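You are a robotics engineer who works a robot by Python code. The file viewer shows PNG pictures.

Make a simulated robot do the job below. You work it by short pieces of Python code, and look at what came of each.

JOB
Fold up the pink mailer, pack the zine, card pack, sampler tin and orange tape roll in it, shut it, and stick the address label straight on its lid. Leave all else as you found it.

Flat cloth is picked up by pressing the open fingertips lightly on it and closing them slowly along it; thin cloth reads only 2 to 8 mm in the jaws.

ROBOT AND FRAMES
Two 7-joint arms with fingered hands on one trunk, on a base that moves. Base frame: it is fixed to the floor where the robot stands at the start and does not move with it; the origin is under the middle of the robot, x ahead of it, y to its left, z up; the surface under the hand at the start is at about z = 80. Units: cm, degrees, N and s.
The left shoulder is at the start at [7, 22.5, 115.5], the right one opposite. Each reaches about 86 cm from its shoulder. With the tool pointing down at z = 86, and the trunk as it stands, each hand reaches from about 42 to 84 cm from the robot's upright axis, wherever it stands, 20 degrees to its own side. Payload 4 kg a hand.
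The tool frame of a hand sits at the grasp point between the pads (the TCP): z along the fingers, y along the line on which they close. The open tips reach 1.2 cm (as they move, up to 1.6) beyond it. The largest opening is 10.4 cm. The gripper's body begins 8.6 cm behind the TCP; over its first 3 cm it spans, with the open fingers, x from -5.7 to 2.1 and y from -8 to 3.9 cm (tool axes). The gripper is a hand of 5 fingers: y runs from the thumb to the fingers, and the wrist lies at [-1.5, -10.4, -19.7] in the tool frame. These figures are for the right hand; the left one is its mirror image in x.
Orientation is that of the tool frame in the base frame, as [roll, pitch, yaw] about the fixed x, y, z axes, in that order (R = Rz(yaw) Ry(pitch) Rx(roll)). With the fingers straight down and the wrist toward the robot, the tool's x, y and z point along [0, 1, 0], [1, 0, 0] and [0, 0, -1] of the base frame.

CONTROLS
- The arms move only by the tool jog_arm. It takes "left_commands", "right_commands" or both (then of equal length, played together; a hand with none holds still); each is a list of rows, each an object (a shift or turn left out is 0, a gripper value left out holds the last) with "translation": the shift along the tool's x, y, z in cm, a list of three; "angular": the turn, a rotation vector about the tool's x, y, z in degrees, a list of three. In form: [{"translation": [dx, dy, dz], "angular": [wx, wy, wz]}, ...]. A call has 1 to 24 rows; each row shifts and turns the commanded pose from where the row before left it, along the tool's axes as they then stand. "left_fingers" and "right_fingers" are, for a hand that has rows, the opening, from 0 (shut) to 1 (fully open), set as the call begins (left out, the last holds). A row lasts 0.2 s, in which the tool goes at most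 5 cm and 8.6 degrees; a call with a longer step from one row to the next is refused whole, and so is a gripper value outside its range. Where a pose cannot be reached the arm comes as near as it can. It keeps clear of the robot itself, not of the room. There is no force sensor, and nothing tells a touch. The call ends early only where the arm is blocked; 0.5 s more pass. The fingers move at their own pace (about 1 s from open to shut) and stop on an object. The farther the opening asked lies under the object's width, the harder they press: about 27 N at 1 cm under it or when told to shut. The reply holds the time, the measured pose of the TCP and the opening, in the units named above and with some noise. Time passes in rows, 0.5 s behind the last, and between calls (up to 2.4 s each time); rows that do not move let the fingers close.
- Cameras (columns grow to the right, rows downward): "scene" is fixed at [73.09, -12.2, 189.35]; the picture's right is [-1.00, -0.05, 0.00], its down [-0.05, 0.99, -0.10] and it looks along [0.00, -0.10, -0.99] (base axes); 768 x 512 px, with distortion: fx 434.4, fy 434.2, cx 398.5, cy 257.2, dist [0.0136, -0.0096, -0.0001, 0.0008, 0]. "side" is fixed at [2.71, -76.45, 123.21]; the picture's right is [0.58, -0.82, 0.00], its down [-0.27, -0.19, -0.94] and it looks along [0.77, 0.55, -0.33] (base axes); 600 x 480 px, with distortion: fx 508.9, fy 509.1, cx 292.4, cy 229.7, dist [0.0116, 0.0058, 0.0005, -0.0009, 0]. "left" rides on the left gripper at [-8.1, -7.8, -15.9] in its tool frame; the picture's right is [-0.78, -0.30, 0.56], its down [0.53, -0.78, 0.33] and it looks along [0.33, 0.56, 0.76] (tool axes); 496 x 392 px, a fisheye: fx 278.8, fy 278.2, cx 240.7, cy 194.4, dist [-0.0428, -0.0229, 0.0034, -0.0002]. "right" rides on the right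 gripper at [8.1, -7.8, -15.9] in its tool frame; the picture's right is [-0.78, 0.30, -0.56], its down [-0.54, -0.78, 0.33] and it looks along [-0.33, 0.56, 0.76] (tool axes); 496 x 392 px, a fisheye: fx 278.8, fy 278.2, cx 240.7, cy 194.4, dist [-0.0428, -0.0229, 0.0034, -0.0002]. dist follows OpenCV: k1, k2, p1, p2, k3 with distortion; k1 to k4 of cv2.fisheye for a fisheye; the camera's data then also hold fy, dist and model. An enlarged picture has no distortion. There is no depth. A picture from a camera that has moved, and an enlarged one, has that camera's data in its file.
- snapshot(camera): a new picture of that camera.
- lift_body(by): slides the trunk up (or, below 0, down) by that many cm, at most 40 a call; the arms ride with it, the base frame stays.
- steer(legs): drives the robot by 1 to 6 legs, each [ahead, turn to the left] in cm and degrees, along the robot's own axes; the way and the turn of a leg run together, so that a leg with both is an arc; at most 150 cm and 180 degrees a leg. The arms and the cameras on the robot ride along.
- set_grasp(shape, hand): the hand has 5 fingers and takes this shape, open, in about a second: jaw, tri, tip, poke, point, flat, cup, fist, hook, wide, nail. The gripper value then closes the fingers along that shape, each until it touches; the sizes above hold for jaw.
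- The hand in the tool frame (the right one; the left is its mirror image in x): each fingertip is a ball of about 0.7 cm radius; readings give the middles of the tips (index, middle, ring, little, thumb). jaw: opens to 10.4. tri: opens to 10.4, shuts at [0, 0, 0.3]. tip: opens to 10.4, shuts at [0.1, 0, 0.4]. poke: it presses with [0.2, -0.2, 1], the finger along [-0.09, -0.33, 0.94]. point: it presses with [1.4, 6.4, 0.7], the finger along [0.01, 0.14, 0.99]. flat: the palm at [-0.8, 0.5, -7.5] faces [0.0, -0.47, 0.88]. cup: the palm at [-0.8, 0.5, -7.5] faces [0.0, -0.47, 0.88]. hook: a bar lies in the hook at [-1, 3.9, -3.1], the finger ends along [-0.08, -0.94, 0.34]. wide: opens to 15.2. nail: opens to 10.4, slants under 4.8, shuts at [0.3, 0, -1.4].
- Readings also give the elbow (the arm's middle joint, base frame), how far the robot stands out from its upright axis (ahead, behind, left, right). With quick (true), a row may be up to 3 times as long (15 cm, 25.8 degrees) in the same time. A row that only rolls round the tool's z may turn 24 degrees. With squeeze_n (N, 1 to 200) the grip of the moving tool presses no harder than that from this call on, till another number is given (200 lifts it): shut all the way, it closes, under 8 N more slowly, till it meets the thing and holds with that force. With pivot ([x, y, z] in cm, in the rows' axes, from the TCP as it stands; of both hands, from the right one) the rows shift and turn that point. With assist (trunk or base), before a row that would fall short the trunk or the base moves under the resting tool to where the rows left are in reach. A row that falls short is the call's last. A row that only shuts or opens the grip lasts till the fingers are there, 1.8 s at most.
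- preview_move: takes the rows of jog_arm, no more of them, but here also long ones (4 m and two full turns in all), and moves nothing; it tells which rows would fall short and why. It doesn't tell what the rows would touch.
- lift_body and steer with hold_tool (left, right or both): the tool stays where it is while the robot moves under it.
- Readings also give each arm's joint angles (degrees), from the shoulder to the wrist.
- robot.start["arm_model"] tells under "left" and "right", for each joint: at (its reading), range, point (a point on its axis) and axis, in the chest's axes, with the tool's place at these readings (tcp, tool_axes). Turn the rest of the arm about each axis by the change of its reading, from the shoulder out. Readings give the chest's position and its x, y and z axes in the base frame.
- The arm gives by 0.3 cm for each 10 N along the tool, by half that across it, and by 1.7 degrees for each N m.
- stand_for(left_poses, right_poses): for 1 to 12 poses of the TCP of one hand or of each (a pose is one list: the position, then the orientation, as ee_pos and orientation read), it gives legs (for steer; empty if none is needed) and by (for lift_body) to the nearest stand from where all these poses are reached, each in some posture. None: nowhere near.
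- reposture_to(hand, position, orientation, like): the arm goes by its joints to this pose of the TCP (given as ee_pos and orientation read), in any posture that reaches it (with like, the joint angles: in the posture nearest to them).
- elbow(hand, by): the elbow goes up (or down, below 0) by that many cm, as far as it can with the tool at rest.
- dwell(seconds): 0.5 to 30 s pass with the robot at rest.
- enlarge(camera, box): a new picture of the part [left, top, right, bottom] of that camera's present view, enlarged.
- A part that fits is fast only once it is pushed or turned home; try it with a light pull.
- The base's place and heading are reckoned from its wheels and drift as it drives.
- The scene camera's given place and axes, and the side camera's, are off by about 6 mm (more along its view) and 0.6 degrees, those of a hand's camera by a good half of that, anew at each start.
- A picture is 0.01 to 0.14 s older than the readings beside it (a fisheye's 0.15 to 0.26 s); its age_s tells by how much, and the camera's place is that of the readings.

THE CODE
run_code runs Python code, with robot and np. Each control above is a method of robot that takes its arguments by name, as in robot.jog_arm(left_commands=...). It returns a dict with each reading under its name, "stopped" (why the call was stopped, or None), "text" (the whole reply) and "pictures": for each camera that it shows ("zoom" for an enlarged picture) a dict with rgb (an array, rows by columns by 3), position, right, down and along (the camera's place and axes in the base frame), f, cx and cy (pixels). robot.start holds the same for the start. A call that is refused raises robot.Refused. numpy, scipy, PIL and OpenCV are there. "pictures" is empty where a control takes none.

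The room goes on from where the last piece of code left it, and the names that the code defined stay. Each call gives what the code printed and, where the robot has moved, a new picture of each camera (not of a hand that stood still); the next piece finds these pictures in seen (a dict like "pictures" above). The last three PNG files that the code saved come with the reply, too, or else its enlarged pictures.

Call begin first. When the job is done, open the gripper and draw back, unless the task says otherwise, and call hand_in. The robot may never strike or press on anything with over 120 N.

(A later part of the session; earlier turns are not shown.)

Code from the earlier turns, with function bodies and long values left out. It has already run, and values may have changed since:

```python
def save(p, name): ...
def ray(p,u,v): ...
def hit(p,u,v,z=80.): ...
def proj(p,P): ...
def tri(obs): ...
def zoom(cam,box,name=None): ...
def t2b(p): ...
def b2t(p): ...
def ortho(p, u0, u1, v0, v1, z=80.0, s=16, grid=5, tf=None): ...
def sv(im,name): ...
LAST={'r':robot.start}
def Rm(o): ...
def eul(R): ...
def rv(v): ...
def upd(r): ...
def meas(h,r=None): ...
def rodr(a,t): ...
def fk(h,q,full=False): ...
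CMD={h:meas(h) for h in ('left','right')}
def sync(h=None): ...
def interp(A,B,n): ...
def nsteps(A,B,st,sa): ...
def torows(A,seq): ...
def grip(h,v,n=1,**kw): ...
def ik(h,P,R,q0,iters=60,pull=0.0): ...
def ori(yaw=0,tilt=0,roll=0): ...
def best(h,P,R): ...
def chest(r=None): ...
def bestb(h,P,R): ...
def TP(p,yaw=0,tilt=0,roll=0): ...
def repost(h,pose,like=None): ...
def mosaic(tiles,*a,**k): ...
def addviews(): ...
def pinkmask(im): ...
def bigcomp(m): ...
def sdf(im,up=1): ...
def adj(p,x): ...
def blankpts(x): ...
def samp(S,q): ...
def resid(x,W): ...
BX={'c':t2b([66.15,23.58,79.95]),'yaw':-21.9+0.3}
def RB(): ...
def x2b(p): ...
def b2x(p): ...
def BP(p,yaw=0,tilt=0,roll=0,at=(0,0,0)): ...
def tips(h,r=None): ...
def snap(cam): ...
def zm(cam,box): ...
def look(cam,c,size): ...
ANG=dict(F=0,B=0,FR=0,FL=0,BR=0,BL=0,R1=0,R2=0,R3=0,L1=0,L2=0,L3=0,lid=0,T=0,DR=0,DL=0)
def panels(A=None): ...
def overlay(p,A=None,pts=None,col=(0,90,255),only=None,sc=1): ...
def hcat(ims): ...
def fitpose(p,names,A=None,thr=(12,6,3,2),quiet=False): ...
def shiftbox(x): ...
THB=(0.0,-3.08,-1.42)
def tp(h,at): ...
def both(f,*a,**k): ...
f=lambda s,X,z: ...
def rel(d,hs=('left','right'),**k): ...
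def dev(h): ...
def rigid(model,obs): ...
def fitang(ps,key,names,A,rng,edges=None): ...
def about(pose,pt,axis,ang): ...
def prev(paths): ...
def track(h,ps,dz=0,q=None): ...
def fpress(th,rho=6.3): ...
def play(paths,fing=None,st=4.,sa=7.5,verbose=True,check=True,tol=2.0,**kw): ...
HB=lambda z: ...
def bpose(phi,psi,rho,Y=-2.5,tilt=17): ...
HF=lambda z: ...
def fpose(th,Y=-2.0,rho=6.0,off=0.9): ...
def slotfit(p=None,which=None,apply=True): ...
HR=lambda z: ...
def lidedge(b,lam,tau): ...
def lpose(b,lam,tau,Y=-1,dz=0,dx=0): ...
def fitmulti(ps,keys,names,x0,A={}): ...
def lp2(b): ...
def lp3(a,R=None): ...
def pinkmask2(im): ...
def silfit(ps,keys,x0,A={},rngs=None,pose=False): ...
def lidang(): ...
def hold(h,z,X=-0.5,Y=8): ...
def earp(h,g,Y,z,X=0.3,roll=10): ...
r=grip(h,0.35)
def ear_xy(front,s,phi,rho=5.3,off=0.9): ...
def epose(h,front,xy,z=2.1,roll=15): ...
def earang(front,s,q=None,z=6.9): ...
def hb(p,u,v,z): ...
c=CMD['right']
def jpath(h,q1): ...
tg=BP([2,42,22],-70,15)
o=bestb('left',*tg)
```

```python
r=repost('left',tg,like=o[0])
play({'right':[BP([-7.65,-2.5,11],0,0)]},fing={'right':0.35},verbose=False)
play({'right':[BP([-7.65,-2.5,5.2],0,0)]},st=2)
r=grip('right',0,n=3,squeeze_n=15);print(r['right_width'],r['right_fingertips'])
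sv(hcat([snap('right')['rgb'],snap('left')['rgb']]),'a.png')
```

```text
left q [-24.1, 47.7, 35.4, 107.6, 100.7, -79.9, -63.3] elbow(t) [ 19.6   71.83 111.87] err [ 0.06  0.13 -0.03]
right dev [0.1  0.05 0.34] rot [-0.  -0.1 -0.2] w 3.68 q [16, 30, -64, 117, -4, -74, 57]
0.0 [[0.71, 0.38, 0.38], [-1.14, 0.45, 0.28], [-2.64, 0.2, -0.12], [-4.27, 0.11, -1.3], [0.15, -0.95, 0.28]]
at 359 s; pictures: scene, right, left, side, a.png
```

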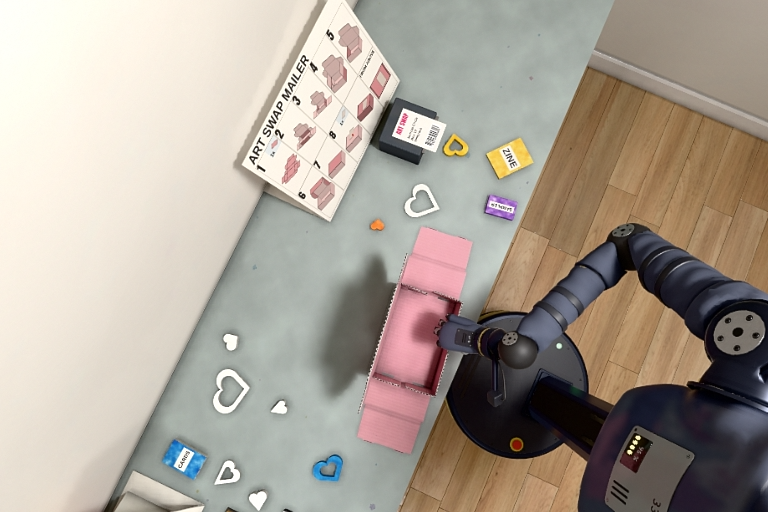

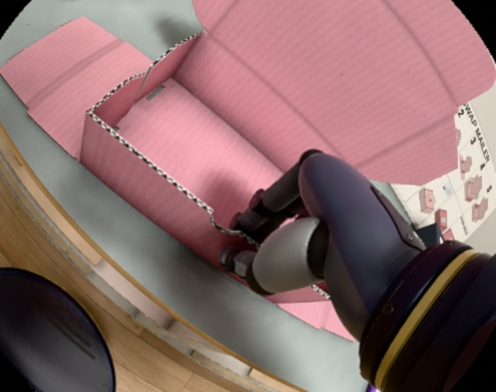

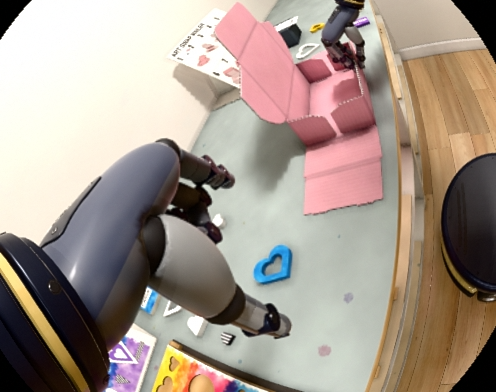

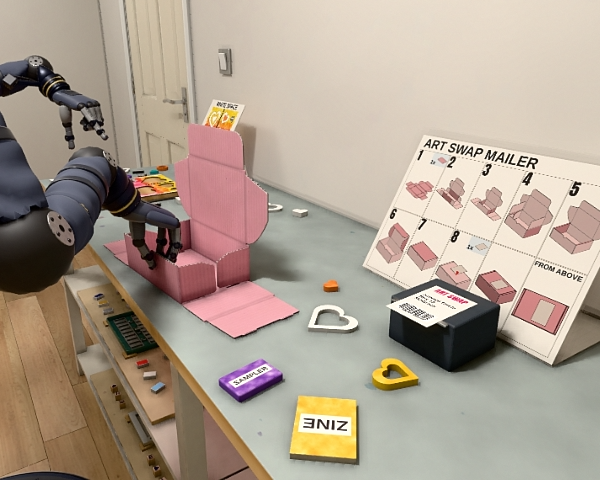

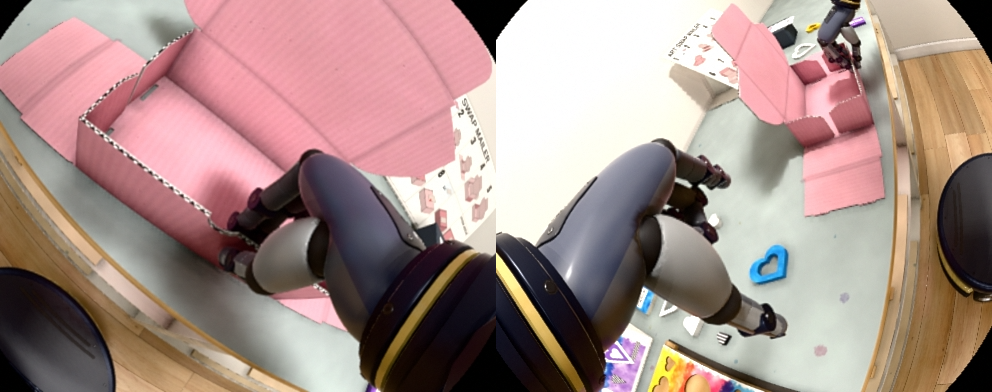

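```python
def refit(keys=('B',),x0=None,cams=None,pre=(0,0,0),show='a.png',A={}):
    shiftbox(pre)
    ps=[look('scene',[0,0,3],85),look('side',[0,-3,8],55)]+[snap(c) for c in (cams or ('left','right'))]
    R_=silfit(ps,list(keys),x0 or [ANG[k] for k in keys],A=A,pose=True);shiftbox(R_.pop('pose'));ANG.update(R_)
    print(R_,b2t(BX['c']),round(BX['yaw'],1))
    if show: sv(hcat([overlay(q,A) for q in ps[:3]]),show)
    return ps
shiftbox([-0.3,-0.8,-6])
refit(('B','F'),show=None);slotfit(apply=False)
def carry(h,u,v,yaw,dz=0.0,**k):
    d=yaw-BX['yaw'];cn=t2b([u,v,79.95]);Rr=rv([0,0,d]);P,R=CMD[h]
    play({h:[(cn+Rr@(P-BX['c'])+[0,0,dz],Rr@R)]},st=1.0,sa=3,**k);BX['c']=cn;BX['yaw']=yaw
carry('right',66.5,22.5,-22.5)
refit(('B','F'));slotfit(apply=False)
```

```text
{'B': 87.8, 'F': 89.7} [63.78 21.27 79.95] -14.4
slots [[3.93, 10.87], [-3.81, 10.88], [-3.8, -10.77]]
rigid res [0.01 0.01 0.01]
shift [0.06 0.05 0.02] -> [63.78 21.27 79.95] -14.4
right dev [0.1  0.18 0.25] rot [ 0.2  0.3 -0.1] w 0.0 q [17, 22, -63, 112, -6, -80, 61]
{'B': 87.9, 'F': 91.9} [66.31 22.47 79.95] -23.6
slots [[3.87, 10.82], [-3.81, 10.83]]
rigid res [0.02 0.02]
shift [ 0.03  0.01 -0.02] -> [66.31 22.47 79.95] -23.6
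at 369 s; pictures: scene, right, side, a.png
```

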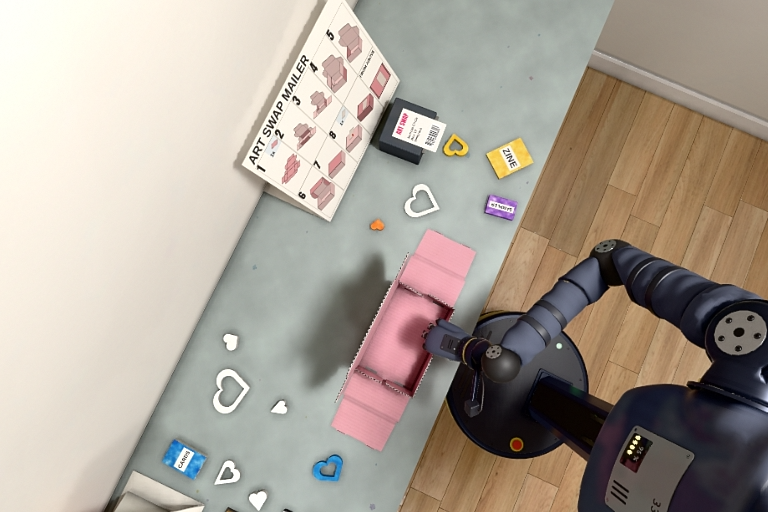

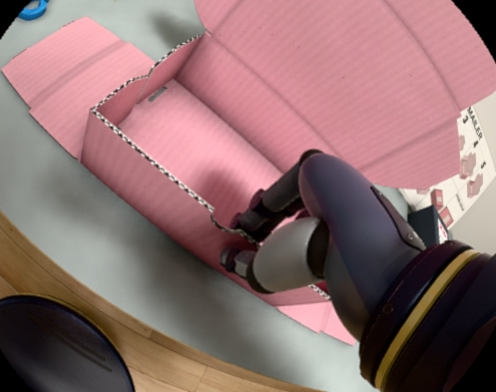

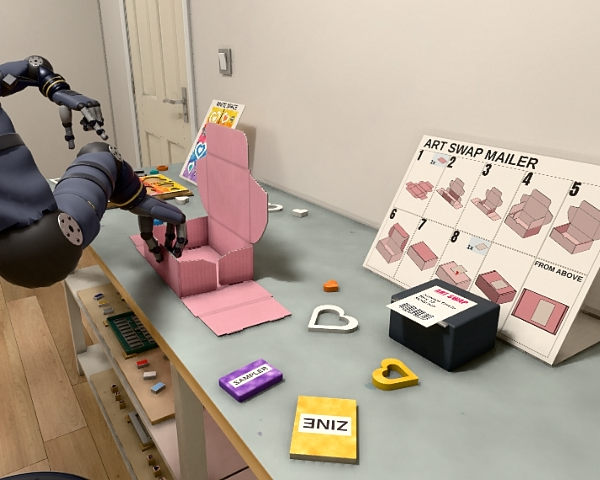

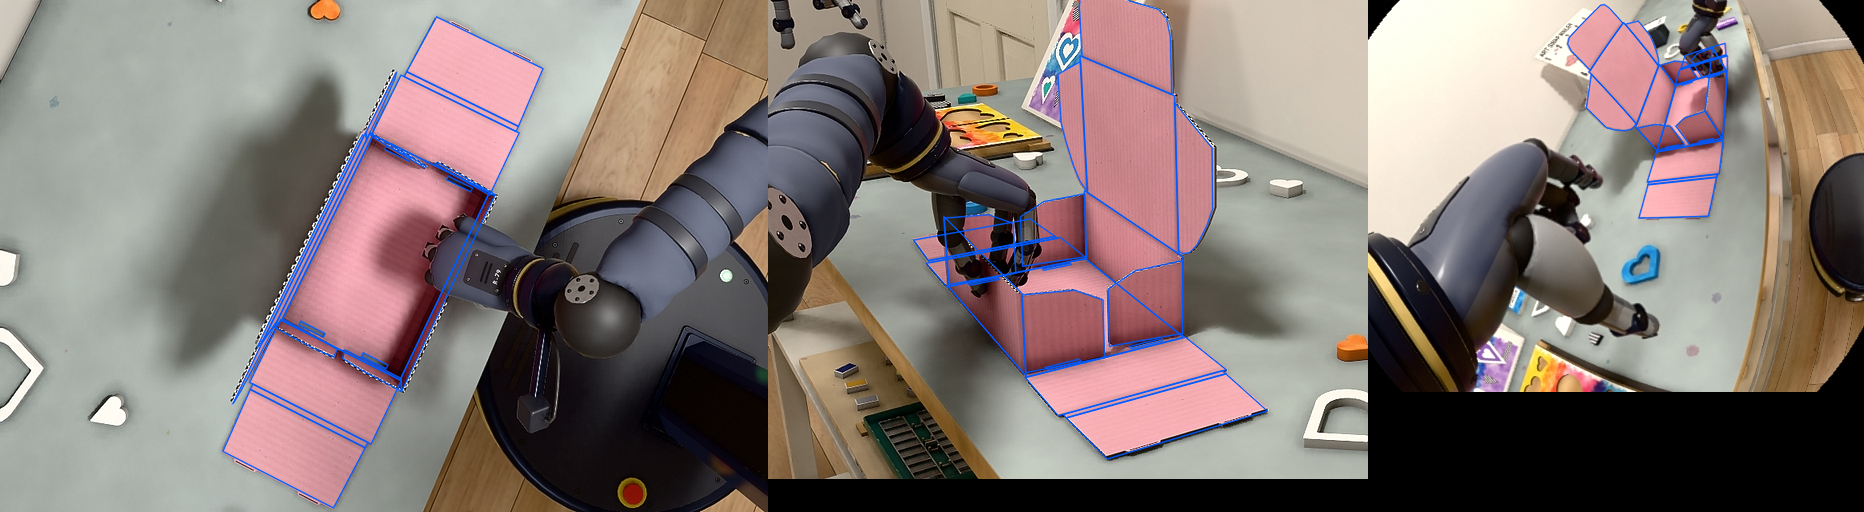

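```python
PIN=CMD['right']
def tipped(a):
    q=about(PIN,[7.3,0,0],[0,1,0],a);return (q[0],about(PIN,[7.3,0,0],[0,1,0],a*0.6)[1])
play({'right':[tipped(a) for a in (4,8,12,16)]},st=1)
print(b2x(CMD['right'][0]))
HK=lambda h,X,Y,z,tilt=30: BP([X,(1 if h=='left' else -1)*Y,z],-90*(1 if h=='left' else -1),tilt,at=THB)
play({'left':[HK('left',-3.5,31,10),HK('left',-3.5,28.6,1.6)]},fing={'left':0.45})
print(tips('left')[4],LAST['r']['left_fingertips'])
sv(hcat([look('side',[0,0,5],55)['rgb'],snap('right')['rgb'],look('left',[-3,26,2],14)['rgb']]),'a.png')
```

```text
right dev [0.05 0.18 0.35] rot [ 0.4 -0.   0.3] w 0.0 q [24, 19, -57, 111, 10, -89, 54]
[-5.25 -2.51  9.01]
left dev [ 0.19 -0.06  0.11] rot [ 0.2  0.2 -0. ] w 4.61 q [17, 29, -10, 55, 98, -91, -110]
[-3.43 28.55  1.73] [[-0.09, 3.0, -1.38], [0.96, -0.45, -4.67], [2.43, -0.74, -5.62], [3.72, -0.82, -6.25], [-0.12, -3.09, -1.43]]
at 375 s; pictures: scene, right, left, side, a.png
```

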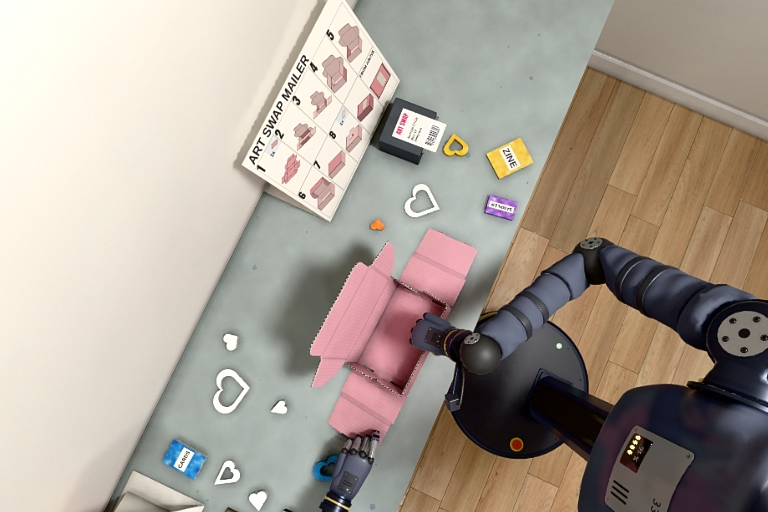

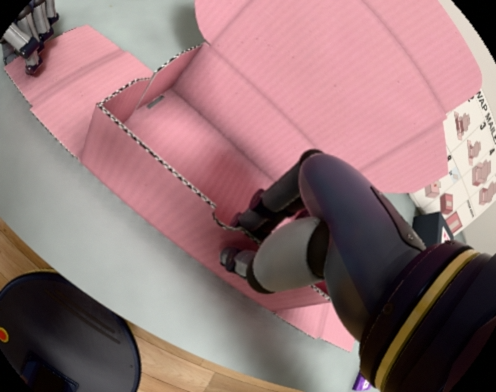

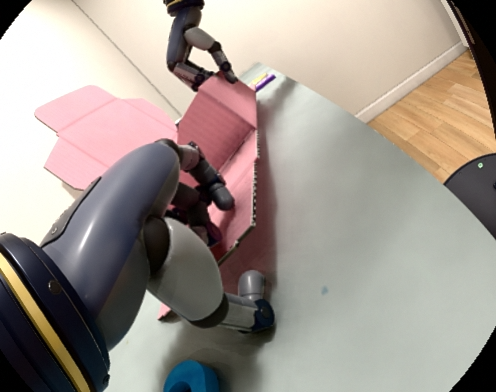

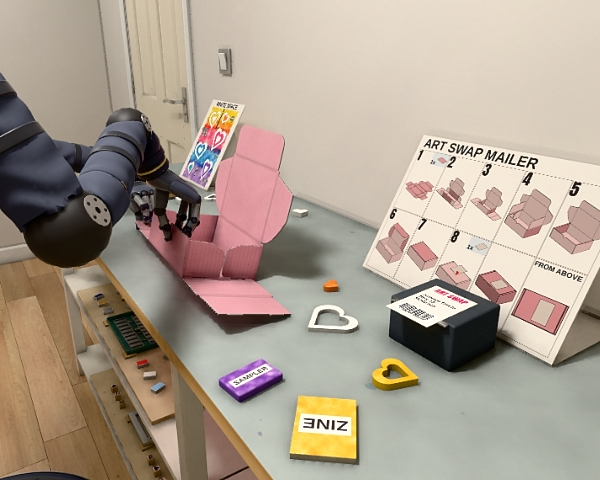

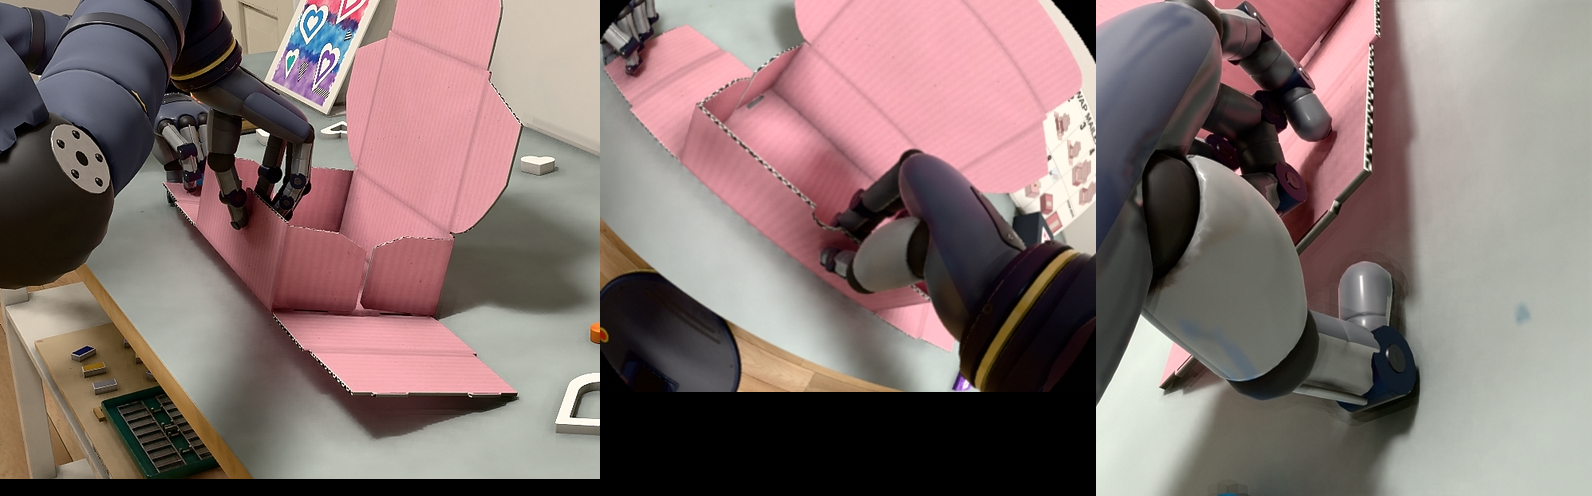

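```python
play({'left':[HK('left',-3.5,25.3,1.6)]},st=1,verbose=False)
play({'right':[tipped(a) for a in (12,8,4,0)]},st=1,verbose=False)
grip('right',0.35,n=2,squeeze_n=200)
c=CMD['right']
play({'right':[(c[0]+[0,0,8],c[1])]},verbose=False)
play({'right':[BP([-3,-4.6,14],50,0),BP([-1,-4.6,13],82,0)]},verbose=False)
upd(robot.set_grasp(shape='tip',hand='right'));grip('right',0.55)
refit(('B','L1'),x0=[88,7],A=dict(F=90));slotfit(apply=False)
```

```text
{'B': 88.1, 'L1': 8.6} [66.36 22.12 79.95] -25.4
slots [[3.91, 10.87], [-3.76, 10.89]]
rigid res [0.03 0.03]
shift [ 0.05  0.06 -0.14] -> [66.36 22.12 79.95] -25.4
at 386 s; pictures: scene, right, left, side, a.png
```

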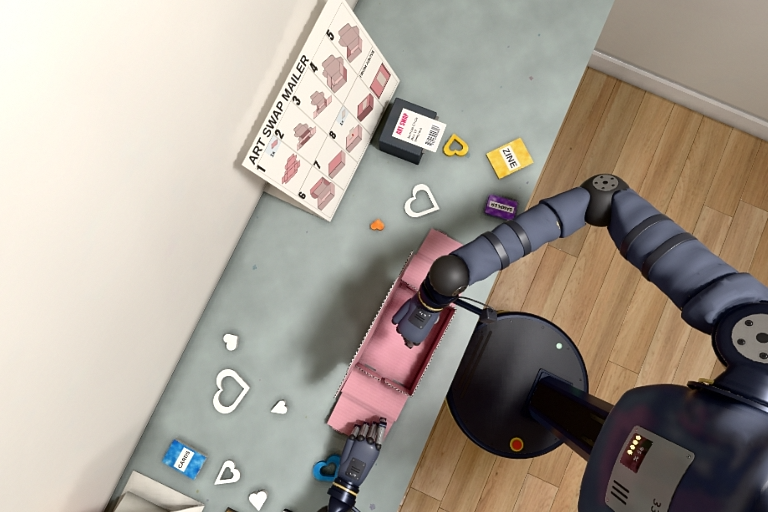

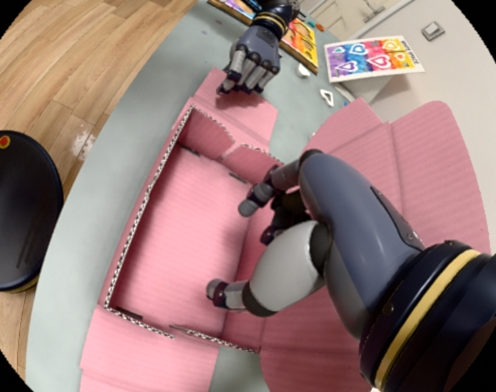

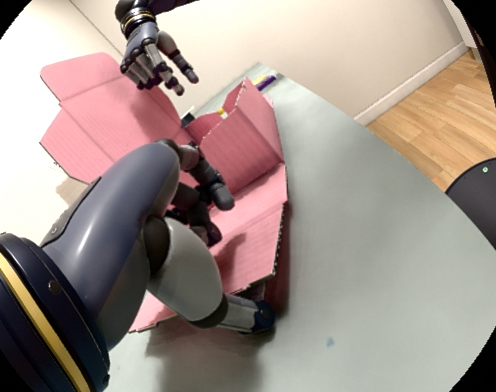

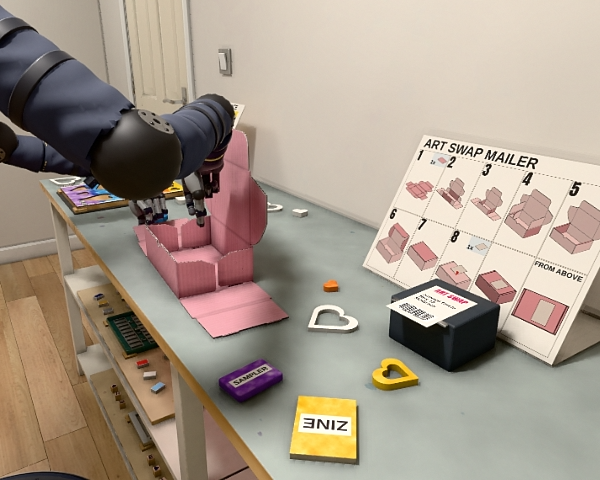

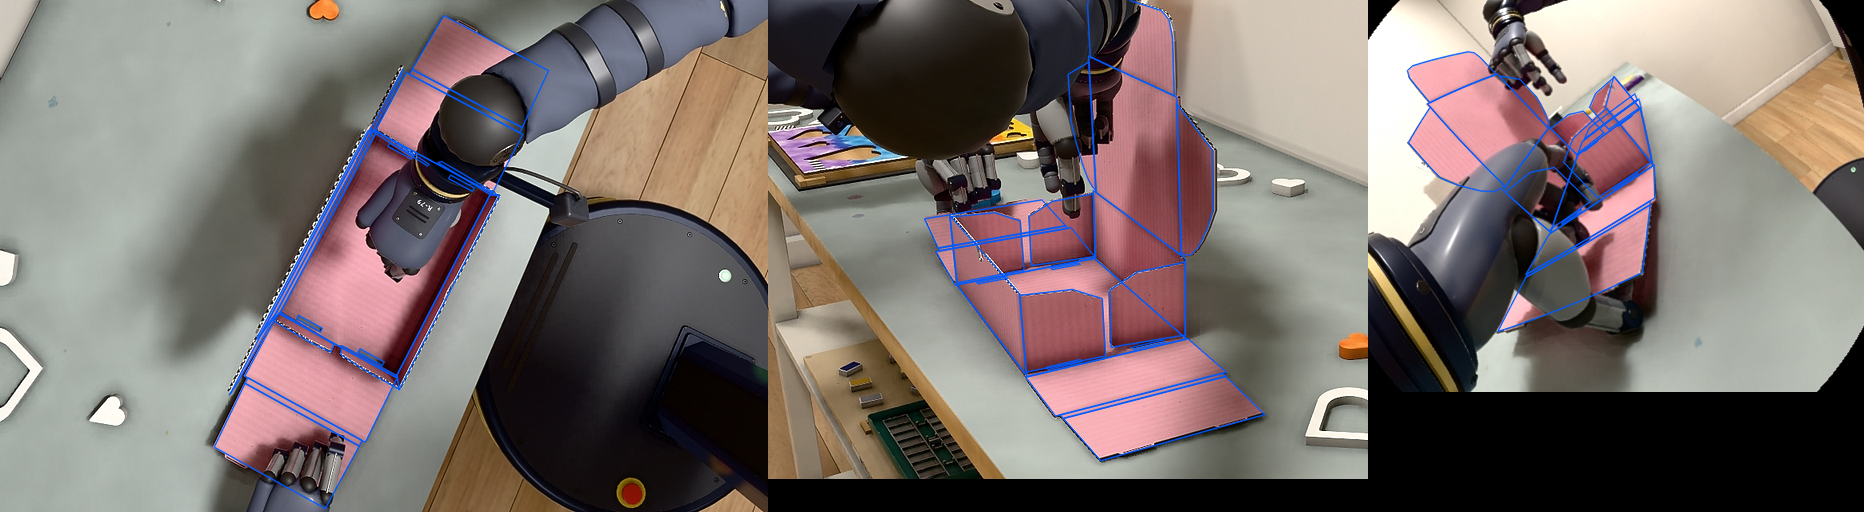

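```python
def hold2(h,z,X=-0.3,Y=4.4):
    s=1 if h=='left' else -1
    return BP([X,s*Y,z],-84*s,at=(0,0,0.35))
play({'right':[hold2('right',11),hold2('right',1.4)]},verbose=False);play({'right':[hold2('right',0.3)]})
print(tips('left')[4])
def raisep(h,a,X=-1.5,rho=13.6,tilt=None):
    t=np.radians(a);return HK(h,X,11.45+rho*np.cos(t)+0.9*np.sin(t),0.15+rho*np.sin(t)-0.9*np.cos(t),tilt if tilt is not None else np.interp(a,[0,60,95],[30,30,20]))
play({'left':[raisep('left',a,X) for a,X in ((14,-4.1),(22,-3.5),(30,-3),(40,-2.4),(50,-1.8),(60,-1.5))]},st=1.5);print(dev('right'))
sv(hcat([snap('right')['rgb'],snap('left')['rgb'],look('side',[0,10,7],35)['rgb']]),'b.png')
play({'left':[raisep('left',a) for a in (68,76,84,90,95)]},st=1.5);print(dev('right'))
sv(hcat([snap('right')['rgb'],snap('left')['rgb'],look('scene',[0,10,7],30)['rgb']]),'a.png')
```

```text
right dev [-0.    0.06  0.8 ] rot [ 0.4 -0.   0.2] w 5.52 q [38, 29, -67, 81, 75, -49, -48]
[-4.72 25.69  1.46]
left dev [ 0.    0.04 -0.05] rot [0.1 0.1 0.4] w 4.66 q [18, 26, -14, 80, 96, -86, -86]
[0.19 0.03 0.91]
left dev [-0.07 -0.01  0.07] rot [0.2 0.4 0.3] w 4.63 q [21, 22, -23, 91, 81, -80, -68]
[0.16 0.03 0.91]
at 393 s; pictures: scene, right, left, side, b.png, a.png
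```

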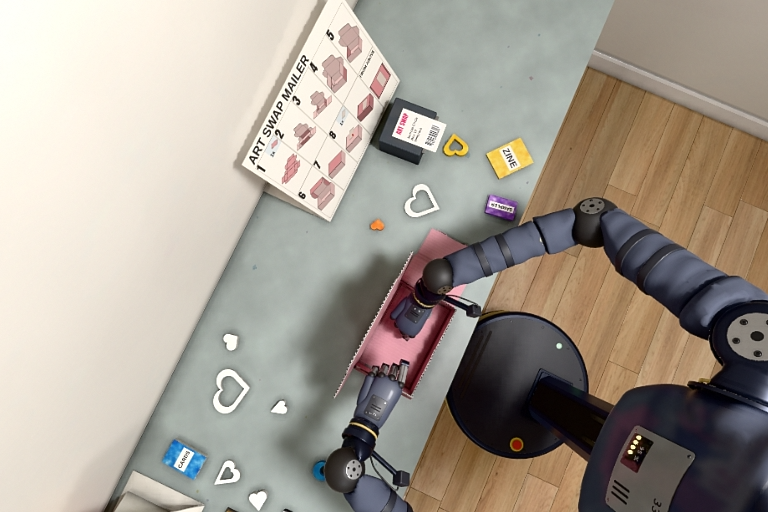

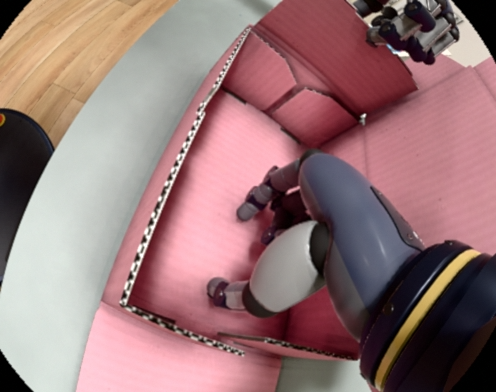

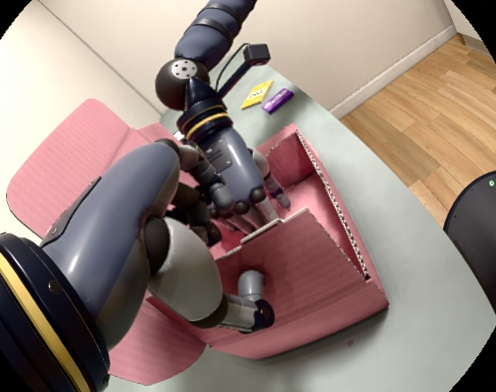

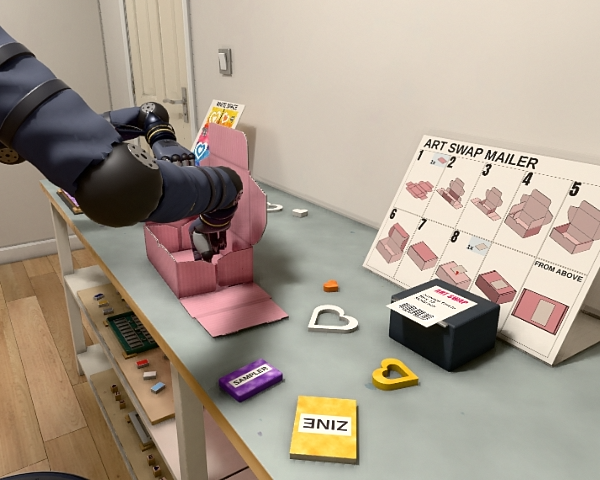

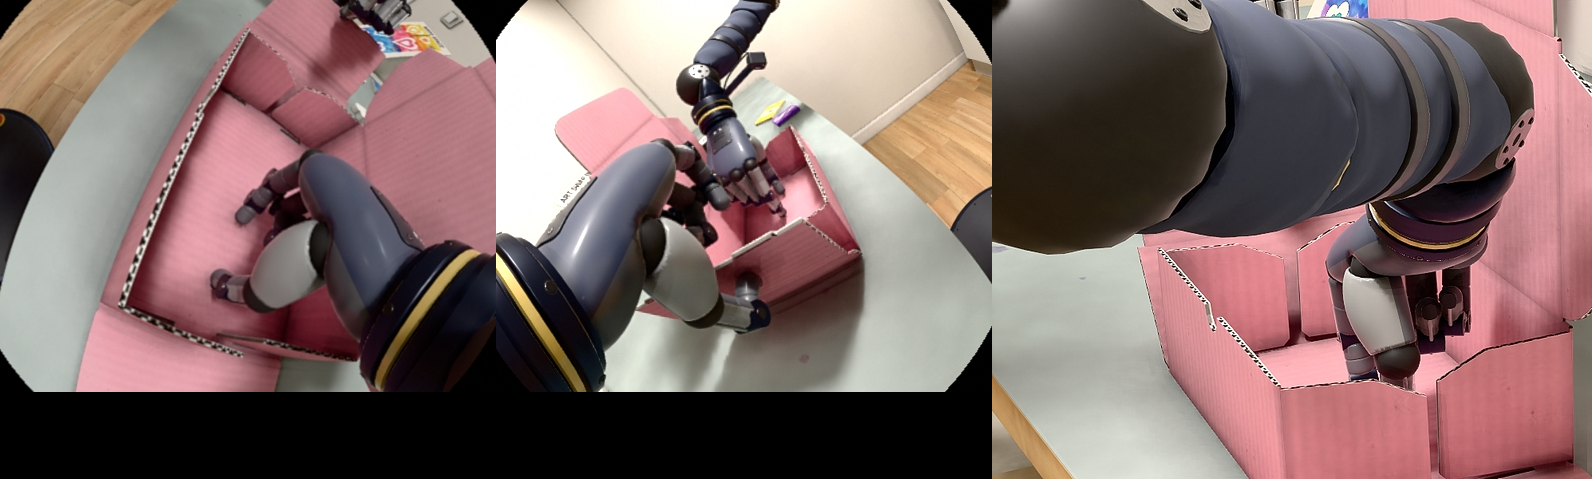

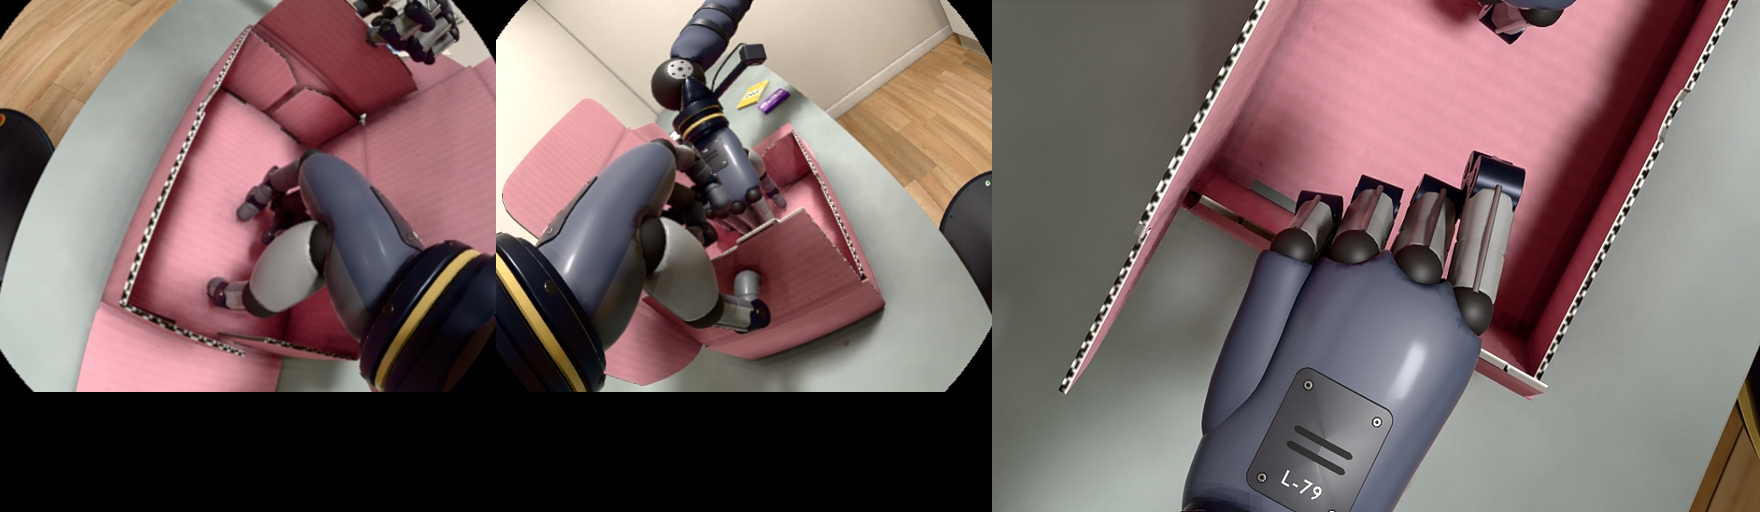

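```python
def overp(h,phi,X=-1.5,d=5.6):
    f=np.radians(phi);hy=11.45-0.64*np.sin(f/2);hz=7.68+0.64*np.cos(f/2)
    return HK(h,X,hy-d*np.sin(f)+0.9*np.cos(f),hz+d*np.cos(f)+0.9*np.sin(f),np.interp(phi,[10,50,90],[20,30,35]))
play({'left':[overp('left',a) for a in (20,30,40,50)]},st=1.2);print(dev('right'))
sv(hcat([snap('right')['rgb'],snap('left')['rgb'],look('side',[-5,10,8],20)['rgb']]),'b.png')
play({'left':[overp('left',a) for a in (58,66,75)]},st=1.2);print(dev('right'))
sv(hcat([snap('right')['rgb'],snap('left')['rgb'],look('left',[-7,11,8],9)['rgb']]),'a.png')
```

```text
left dev [ 0.01  0.08 -0.17] rot [0.1 0.2 0.3] w 4.65 q [19, 17, -22, 85, 87, -77, -76]
[0.17 0.04 0.91]
left dev [ 0.01 -0.04 -0.16] rot [0.2 0.  0.3] w 4.66 q [18, 15, -22, 81, 88, -76, -82]
[0.16 0.03 0.91]
at 395 s; pictures: scene, left, side, b.png, a.png
```

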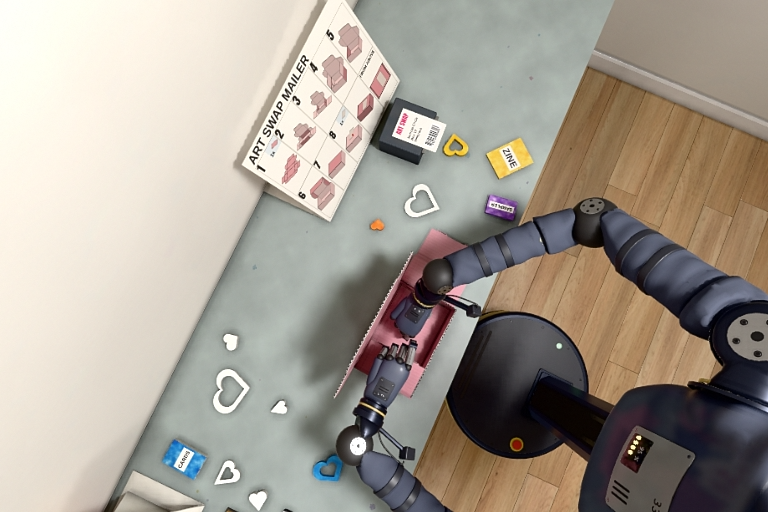

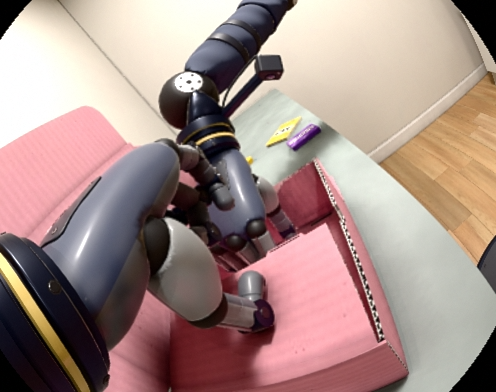

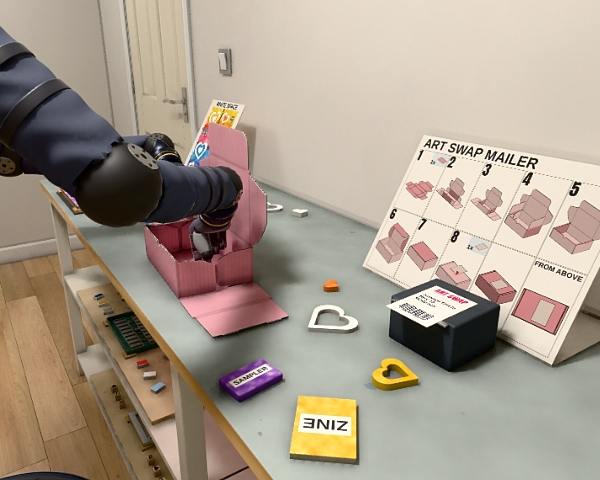

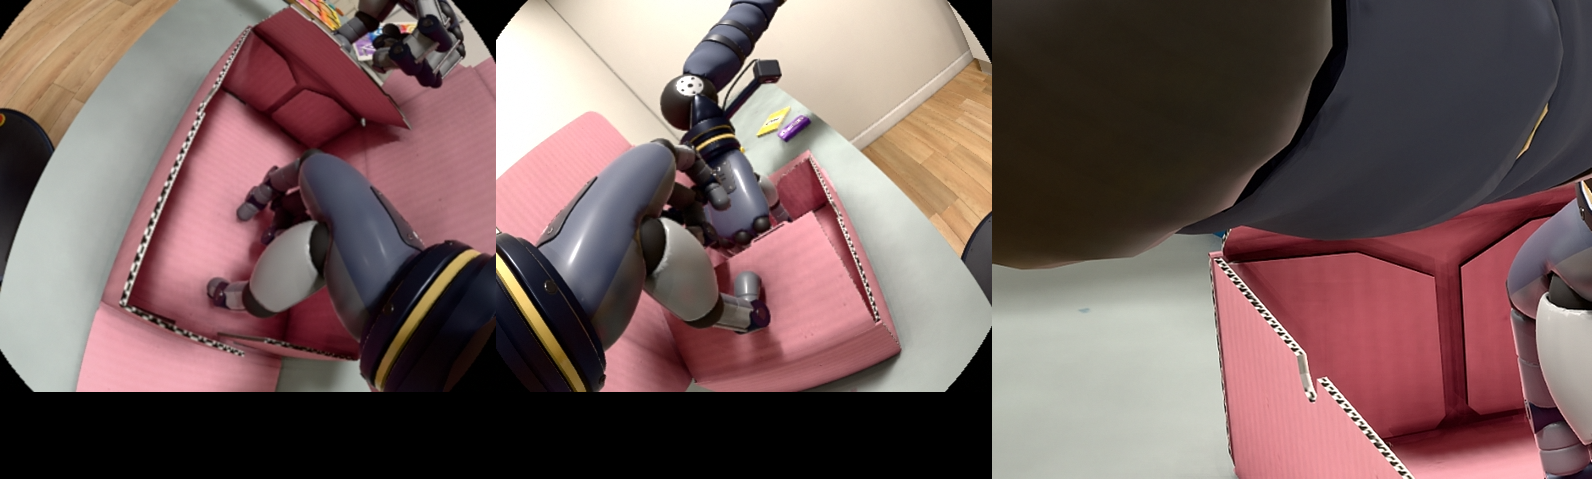

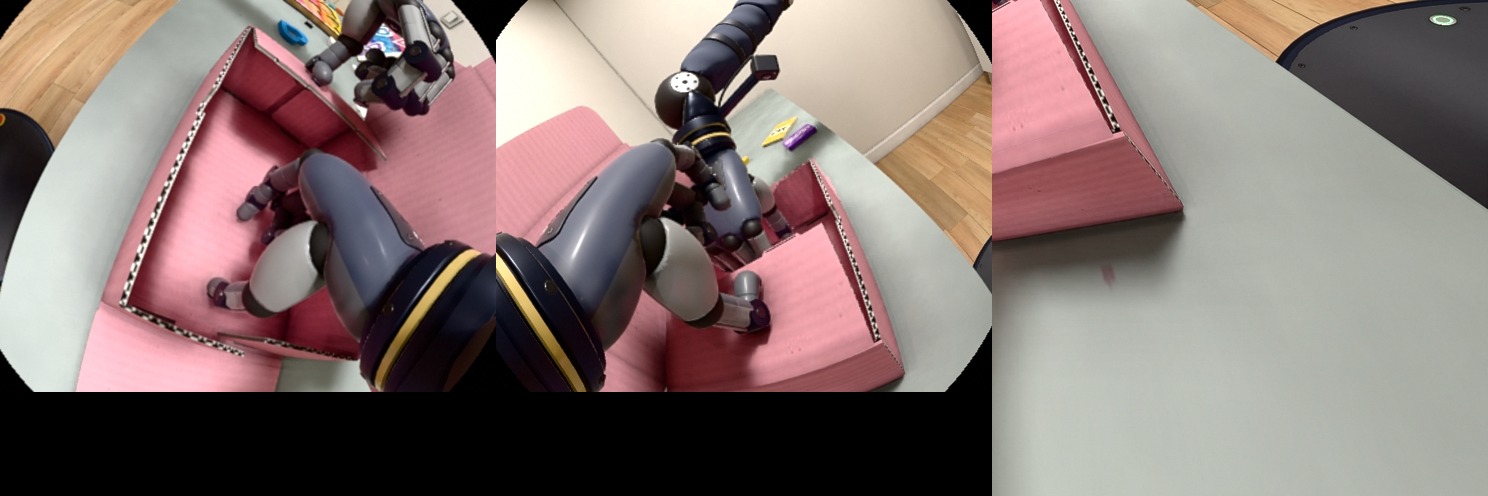

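```python
play({'left':[overp('left',a) for a in (60,45,30,20)]+[HK('left',-1.5,13.5,14.2,25),HK('left',-1.5,16,14.2,25),HK('left',-1.5,18,17,25),HK('left',-1.5,22,20,25)]},st=1.2,verbose=False)
ps=[look('scene',[0,10,7],40),snap('left'),snap('right')]
A=fitmulti(ps,['L1','L2','L3'],['L1','L2','L3'],[60,18,18]);print(A)
sv(hcat([overlay(q,A,only=['L1','L2','L3','base']) for q in ps]),'a.png')
upd(robot.set_grasp(shape='jaw',hand='left'))
JT={}
for g in (0.1,0.2,0.3,0.4,0.5,0.6,0.7,0.85,1.0):
    r=grip('left',g);JT[g]=np.array(r['left_fingertips']);print(g,r['left_width'],r['left_fingertips'])
```

```text
{'L1': 63.7, 'L2': 38.6, 'L3': -0.7}
0.1 1.04 [[-0.67, 1.12, 0.41], [1.14, 1.19, 0.45], [2.64, 1.32, 0.11], [4.16, 1.52, -1.22], [-0.03, -1.23, 0.31]]
0.2 2.08 [[-0.58, 1.82, 0.46], [1.11, 1.62, 0.4], [2.72, 1.78, 0.02], [4.29, 2.05, -1.2], [0.01, -1.93, 0.34]]
0.3 3.1 [[-0.61, 2.25, 0.47], [1.06, 2.33, 0.42], [2.71, 2.22, -0.03], [4.26, 2.58, -1.19], [0.11, -2.31, 0.24]]
0.4 4.12 [[-0.56, 2.77, 0.4], [1.05, 2.73, 0.37], [2.73, 2.78, 0.09], [4.34, 3.04, -1.25], [-0.01, -2.8, 0.31]]
0.5 5.01 [[-0.59, 3.2, 0.41], [1.13, 3.32, 0.4], [2.64, 3.35, 0.12], [4.35, 3.46, -1.22], [0.05, -3.4, 0.3]]
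0.6 5.96 [[-0.59, 3.83, 0.38], [1.08, 3.79, 0.37], [2.75, 3.87, 0.12], [4.24, 3.97, -1.19], [0.06, -3.88, 0.29]]
0.7 7.1 [[-0.65, 4.33, 0.39], [1.08, 4.31, 0.43], [2.77, 4.26, 0.03], [4.32, 4.5, -1.29], [0.01, -4.41, 0.29]]
0.85 8.76 [[-0.59, 5.15, 0.45], [1.1, 5.02, 0.39], [2.76, 5.11, 0.11], [4.33, 5.21, -1.58], [0.02, -5.18, 0.26]]
1.0 9.91 [[-0.58, 5.97, 0.25], [1.09, 5.94, 0.42], [2.74, 5.91, 0.06], [4.29, 5.72, -1.89], [-0.07, -5.9, 0.23]]
at 413 s; pictures: scene, left, side, a.png
```

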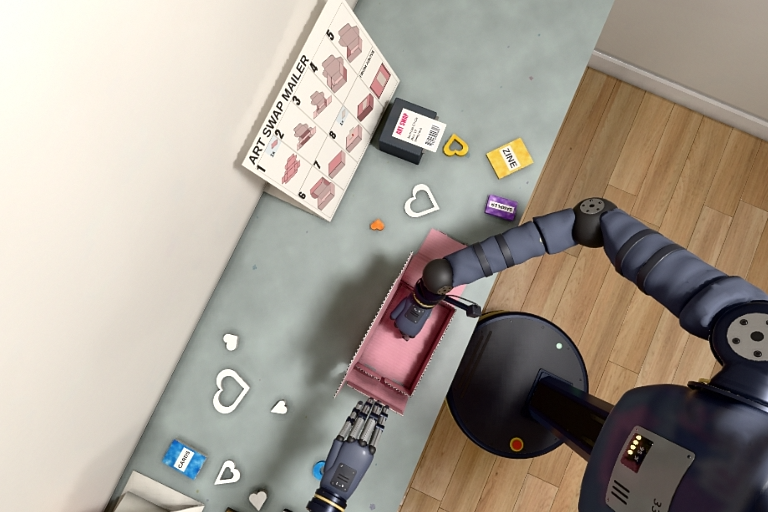

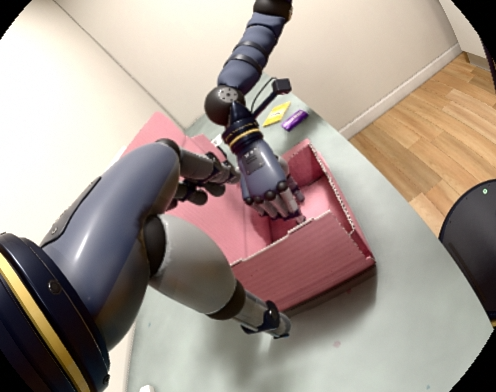

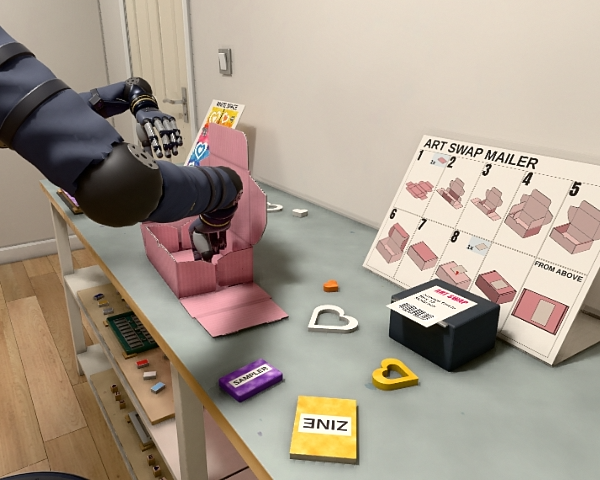

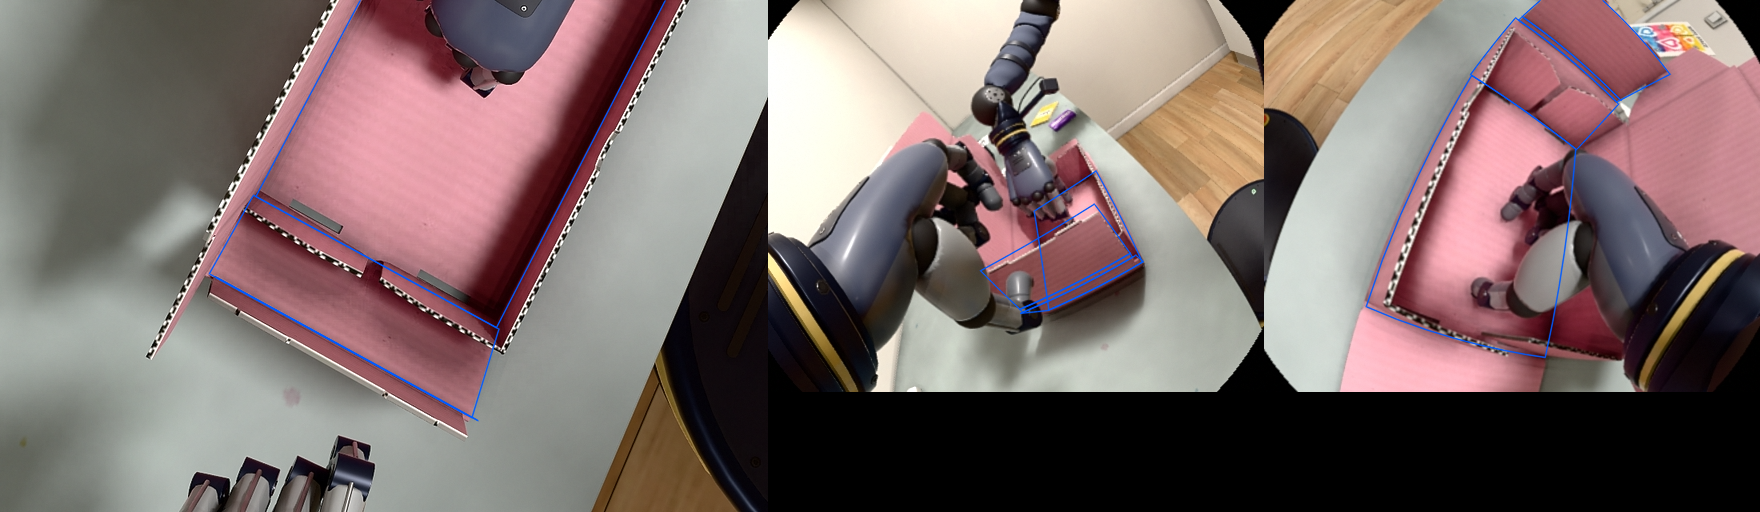

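```python
GS=np.array([0,0.1,0.2,0.3,0.4,0.5,0.6,0.7,0.85,1.0]);HS=np.array([0.72,1.2,1.78,2.28,2.78,3.3,3.85,4.36,5.12,5.93])
def jawpose(h,fy,fz,ty,tz,X=-1.0):
    s=1 if h=='left' else -1
    D=np.hypot(ty-fy,fz-tz);g=float(np.interp(D/2,HS,GS));tilt=np.degrees(np.arctan2(fz-tz,ty-fy))
    return BP([X,s*(fy+ty)/2,(fz+tz)/2],-90*s,tilt,at=(0,0,0.35)),g
def fingp(phi,d=None):
    d=d or np.interp(phi,[95,180],[5.5,5.0])
    f=np.radians(phi);hy=11.45-0.64*np.sin(f/2);hz=7.68+0.64*np.cos(f/2)
    return hy-d*np.sin(f)+0.88*np.cos(f),hz+d*np.cos(f)+0.88*np.sin(f)
def stageA(h,fy,fz,tilt=28,D=8.72):
    return jawpose(h,fy,fz,fy+D*np.cos(np.radians(tilt)),fz-D*np.sin(np.radians(tilt)))[0]
h='left'
play({h:[stageA(h,19,20),stageA(h,18,12.3)]},fing={h:0.7},verbose=False)
play({h:[stageA(h,15.6,12.3),stageA(h,12,12.8),stageA(h,9,12.7)]+[stageA(h,*fingp(p)) for p in (55,65,75,85,95)]},st=1.2);print(dev('right'),tips(h)[[0,1,2,4]])
sv(hcat([snap('right')['rgb'],snap('left')['rgb'],look('side',[-3,8,7],22)['rgb']]),'a.png')
```

```text
left dev [-0.06  0.08 -0.04] rot [-0.2  0.2  0.3] w 7.39 q [18, 19, -19, 74, 89, -80, -89]
[0.17 0.04 0.91] [[-1.6   5.5   8.48]
 [ 0.02  5.38  8.53]
 [ 1.77  5.6   8.72]
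 [-1.04 13.27  4.38]]
at 417 s; pictures: scene, left, side, a.png
```

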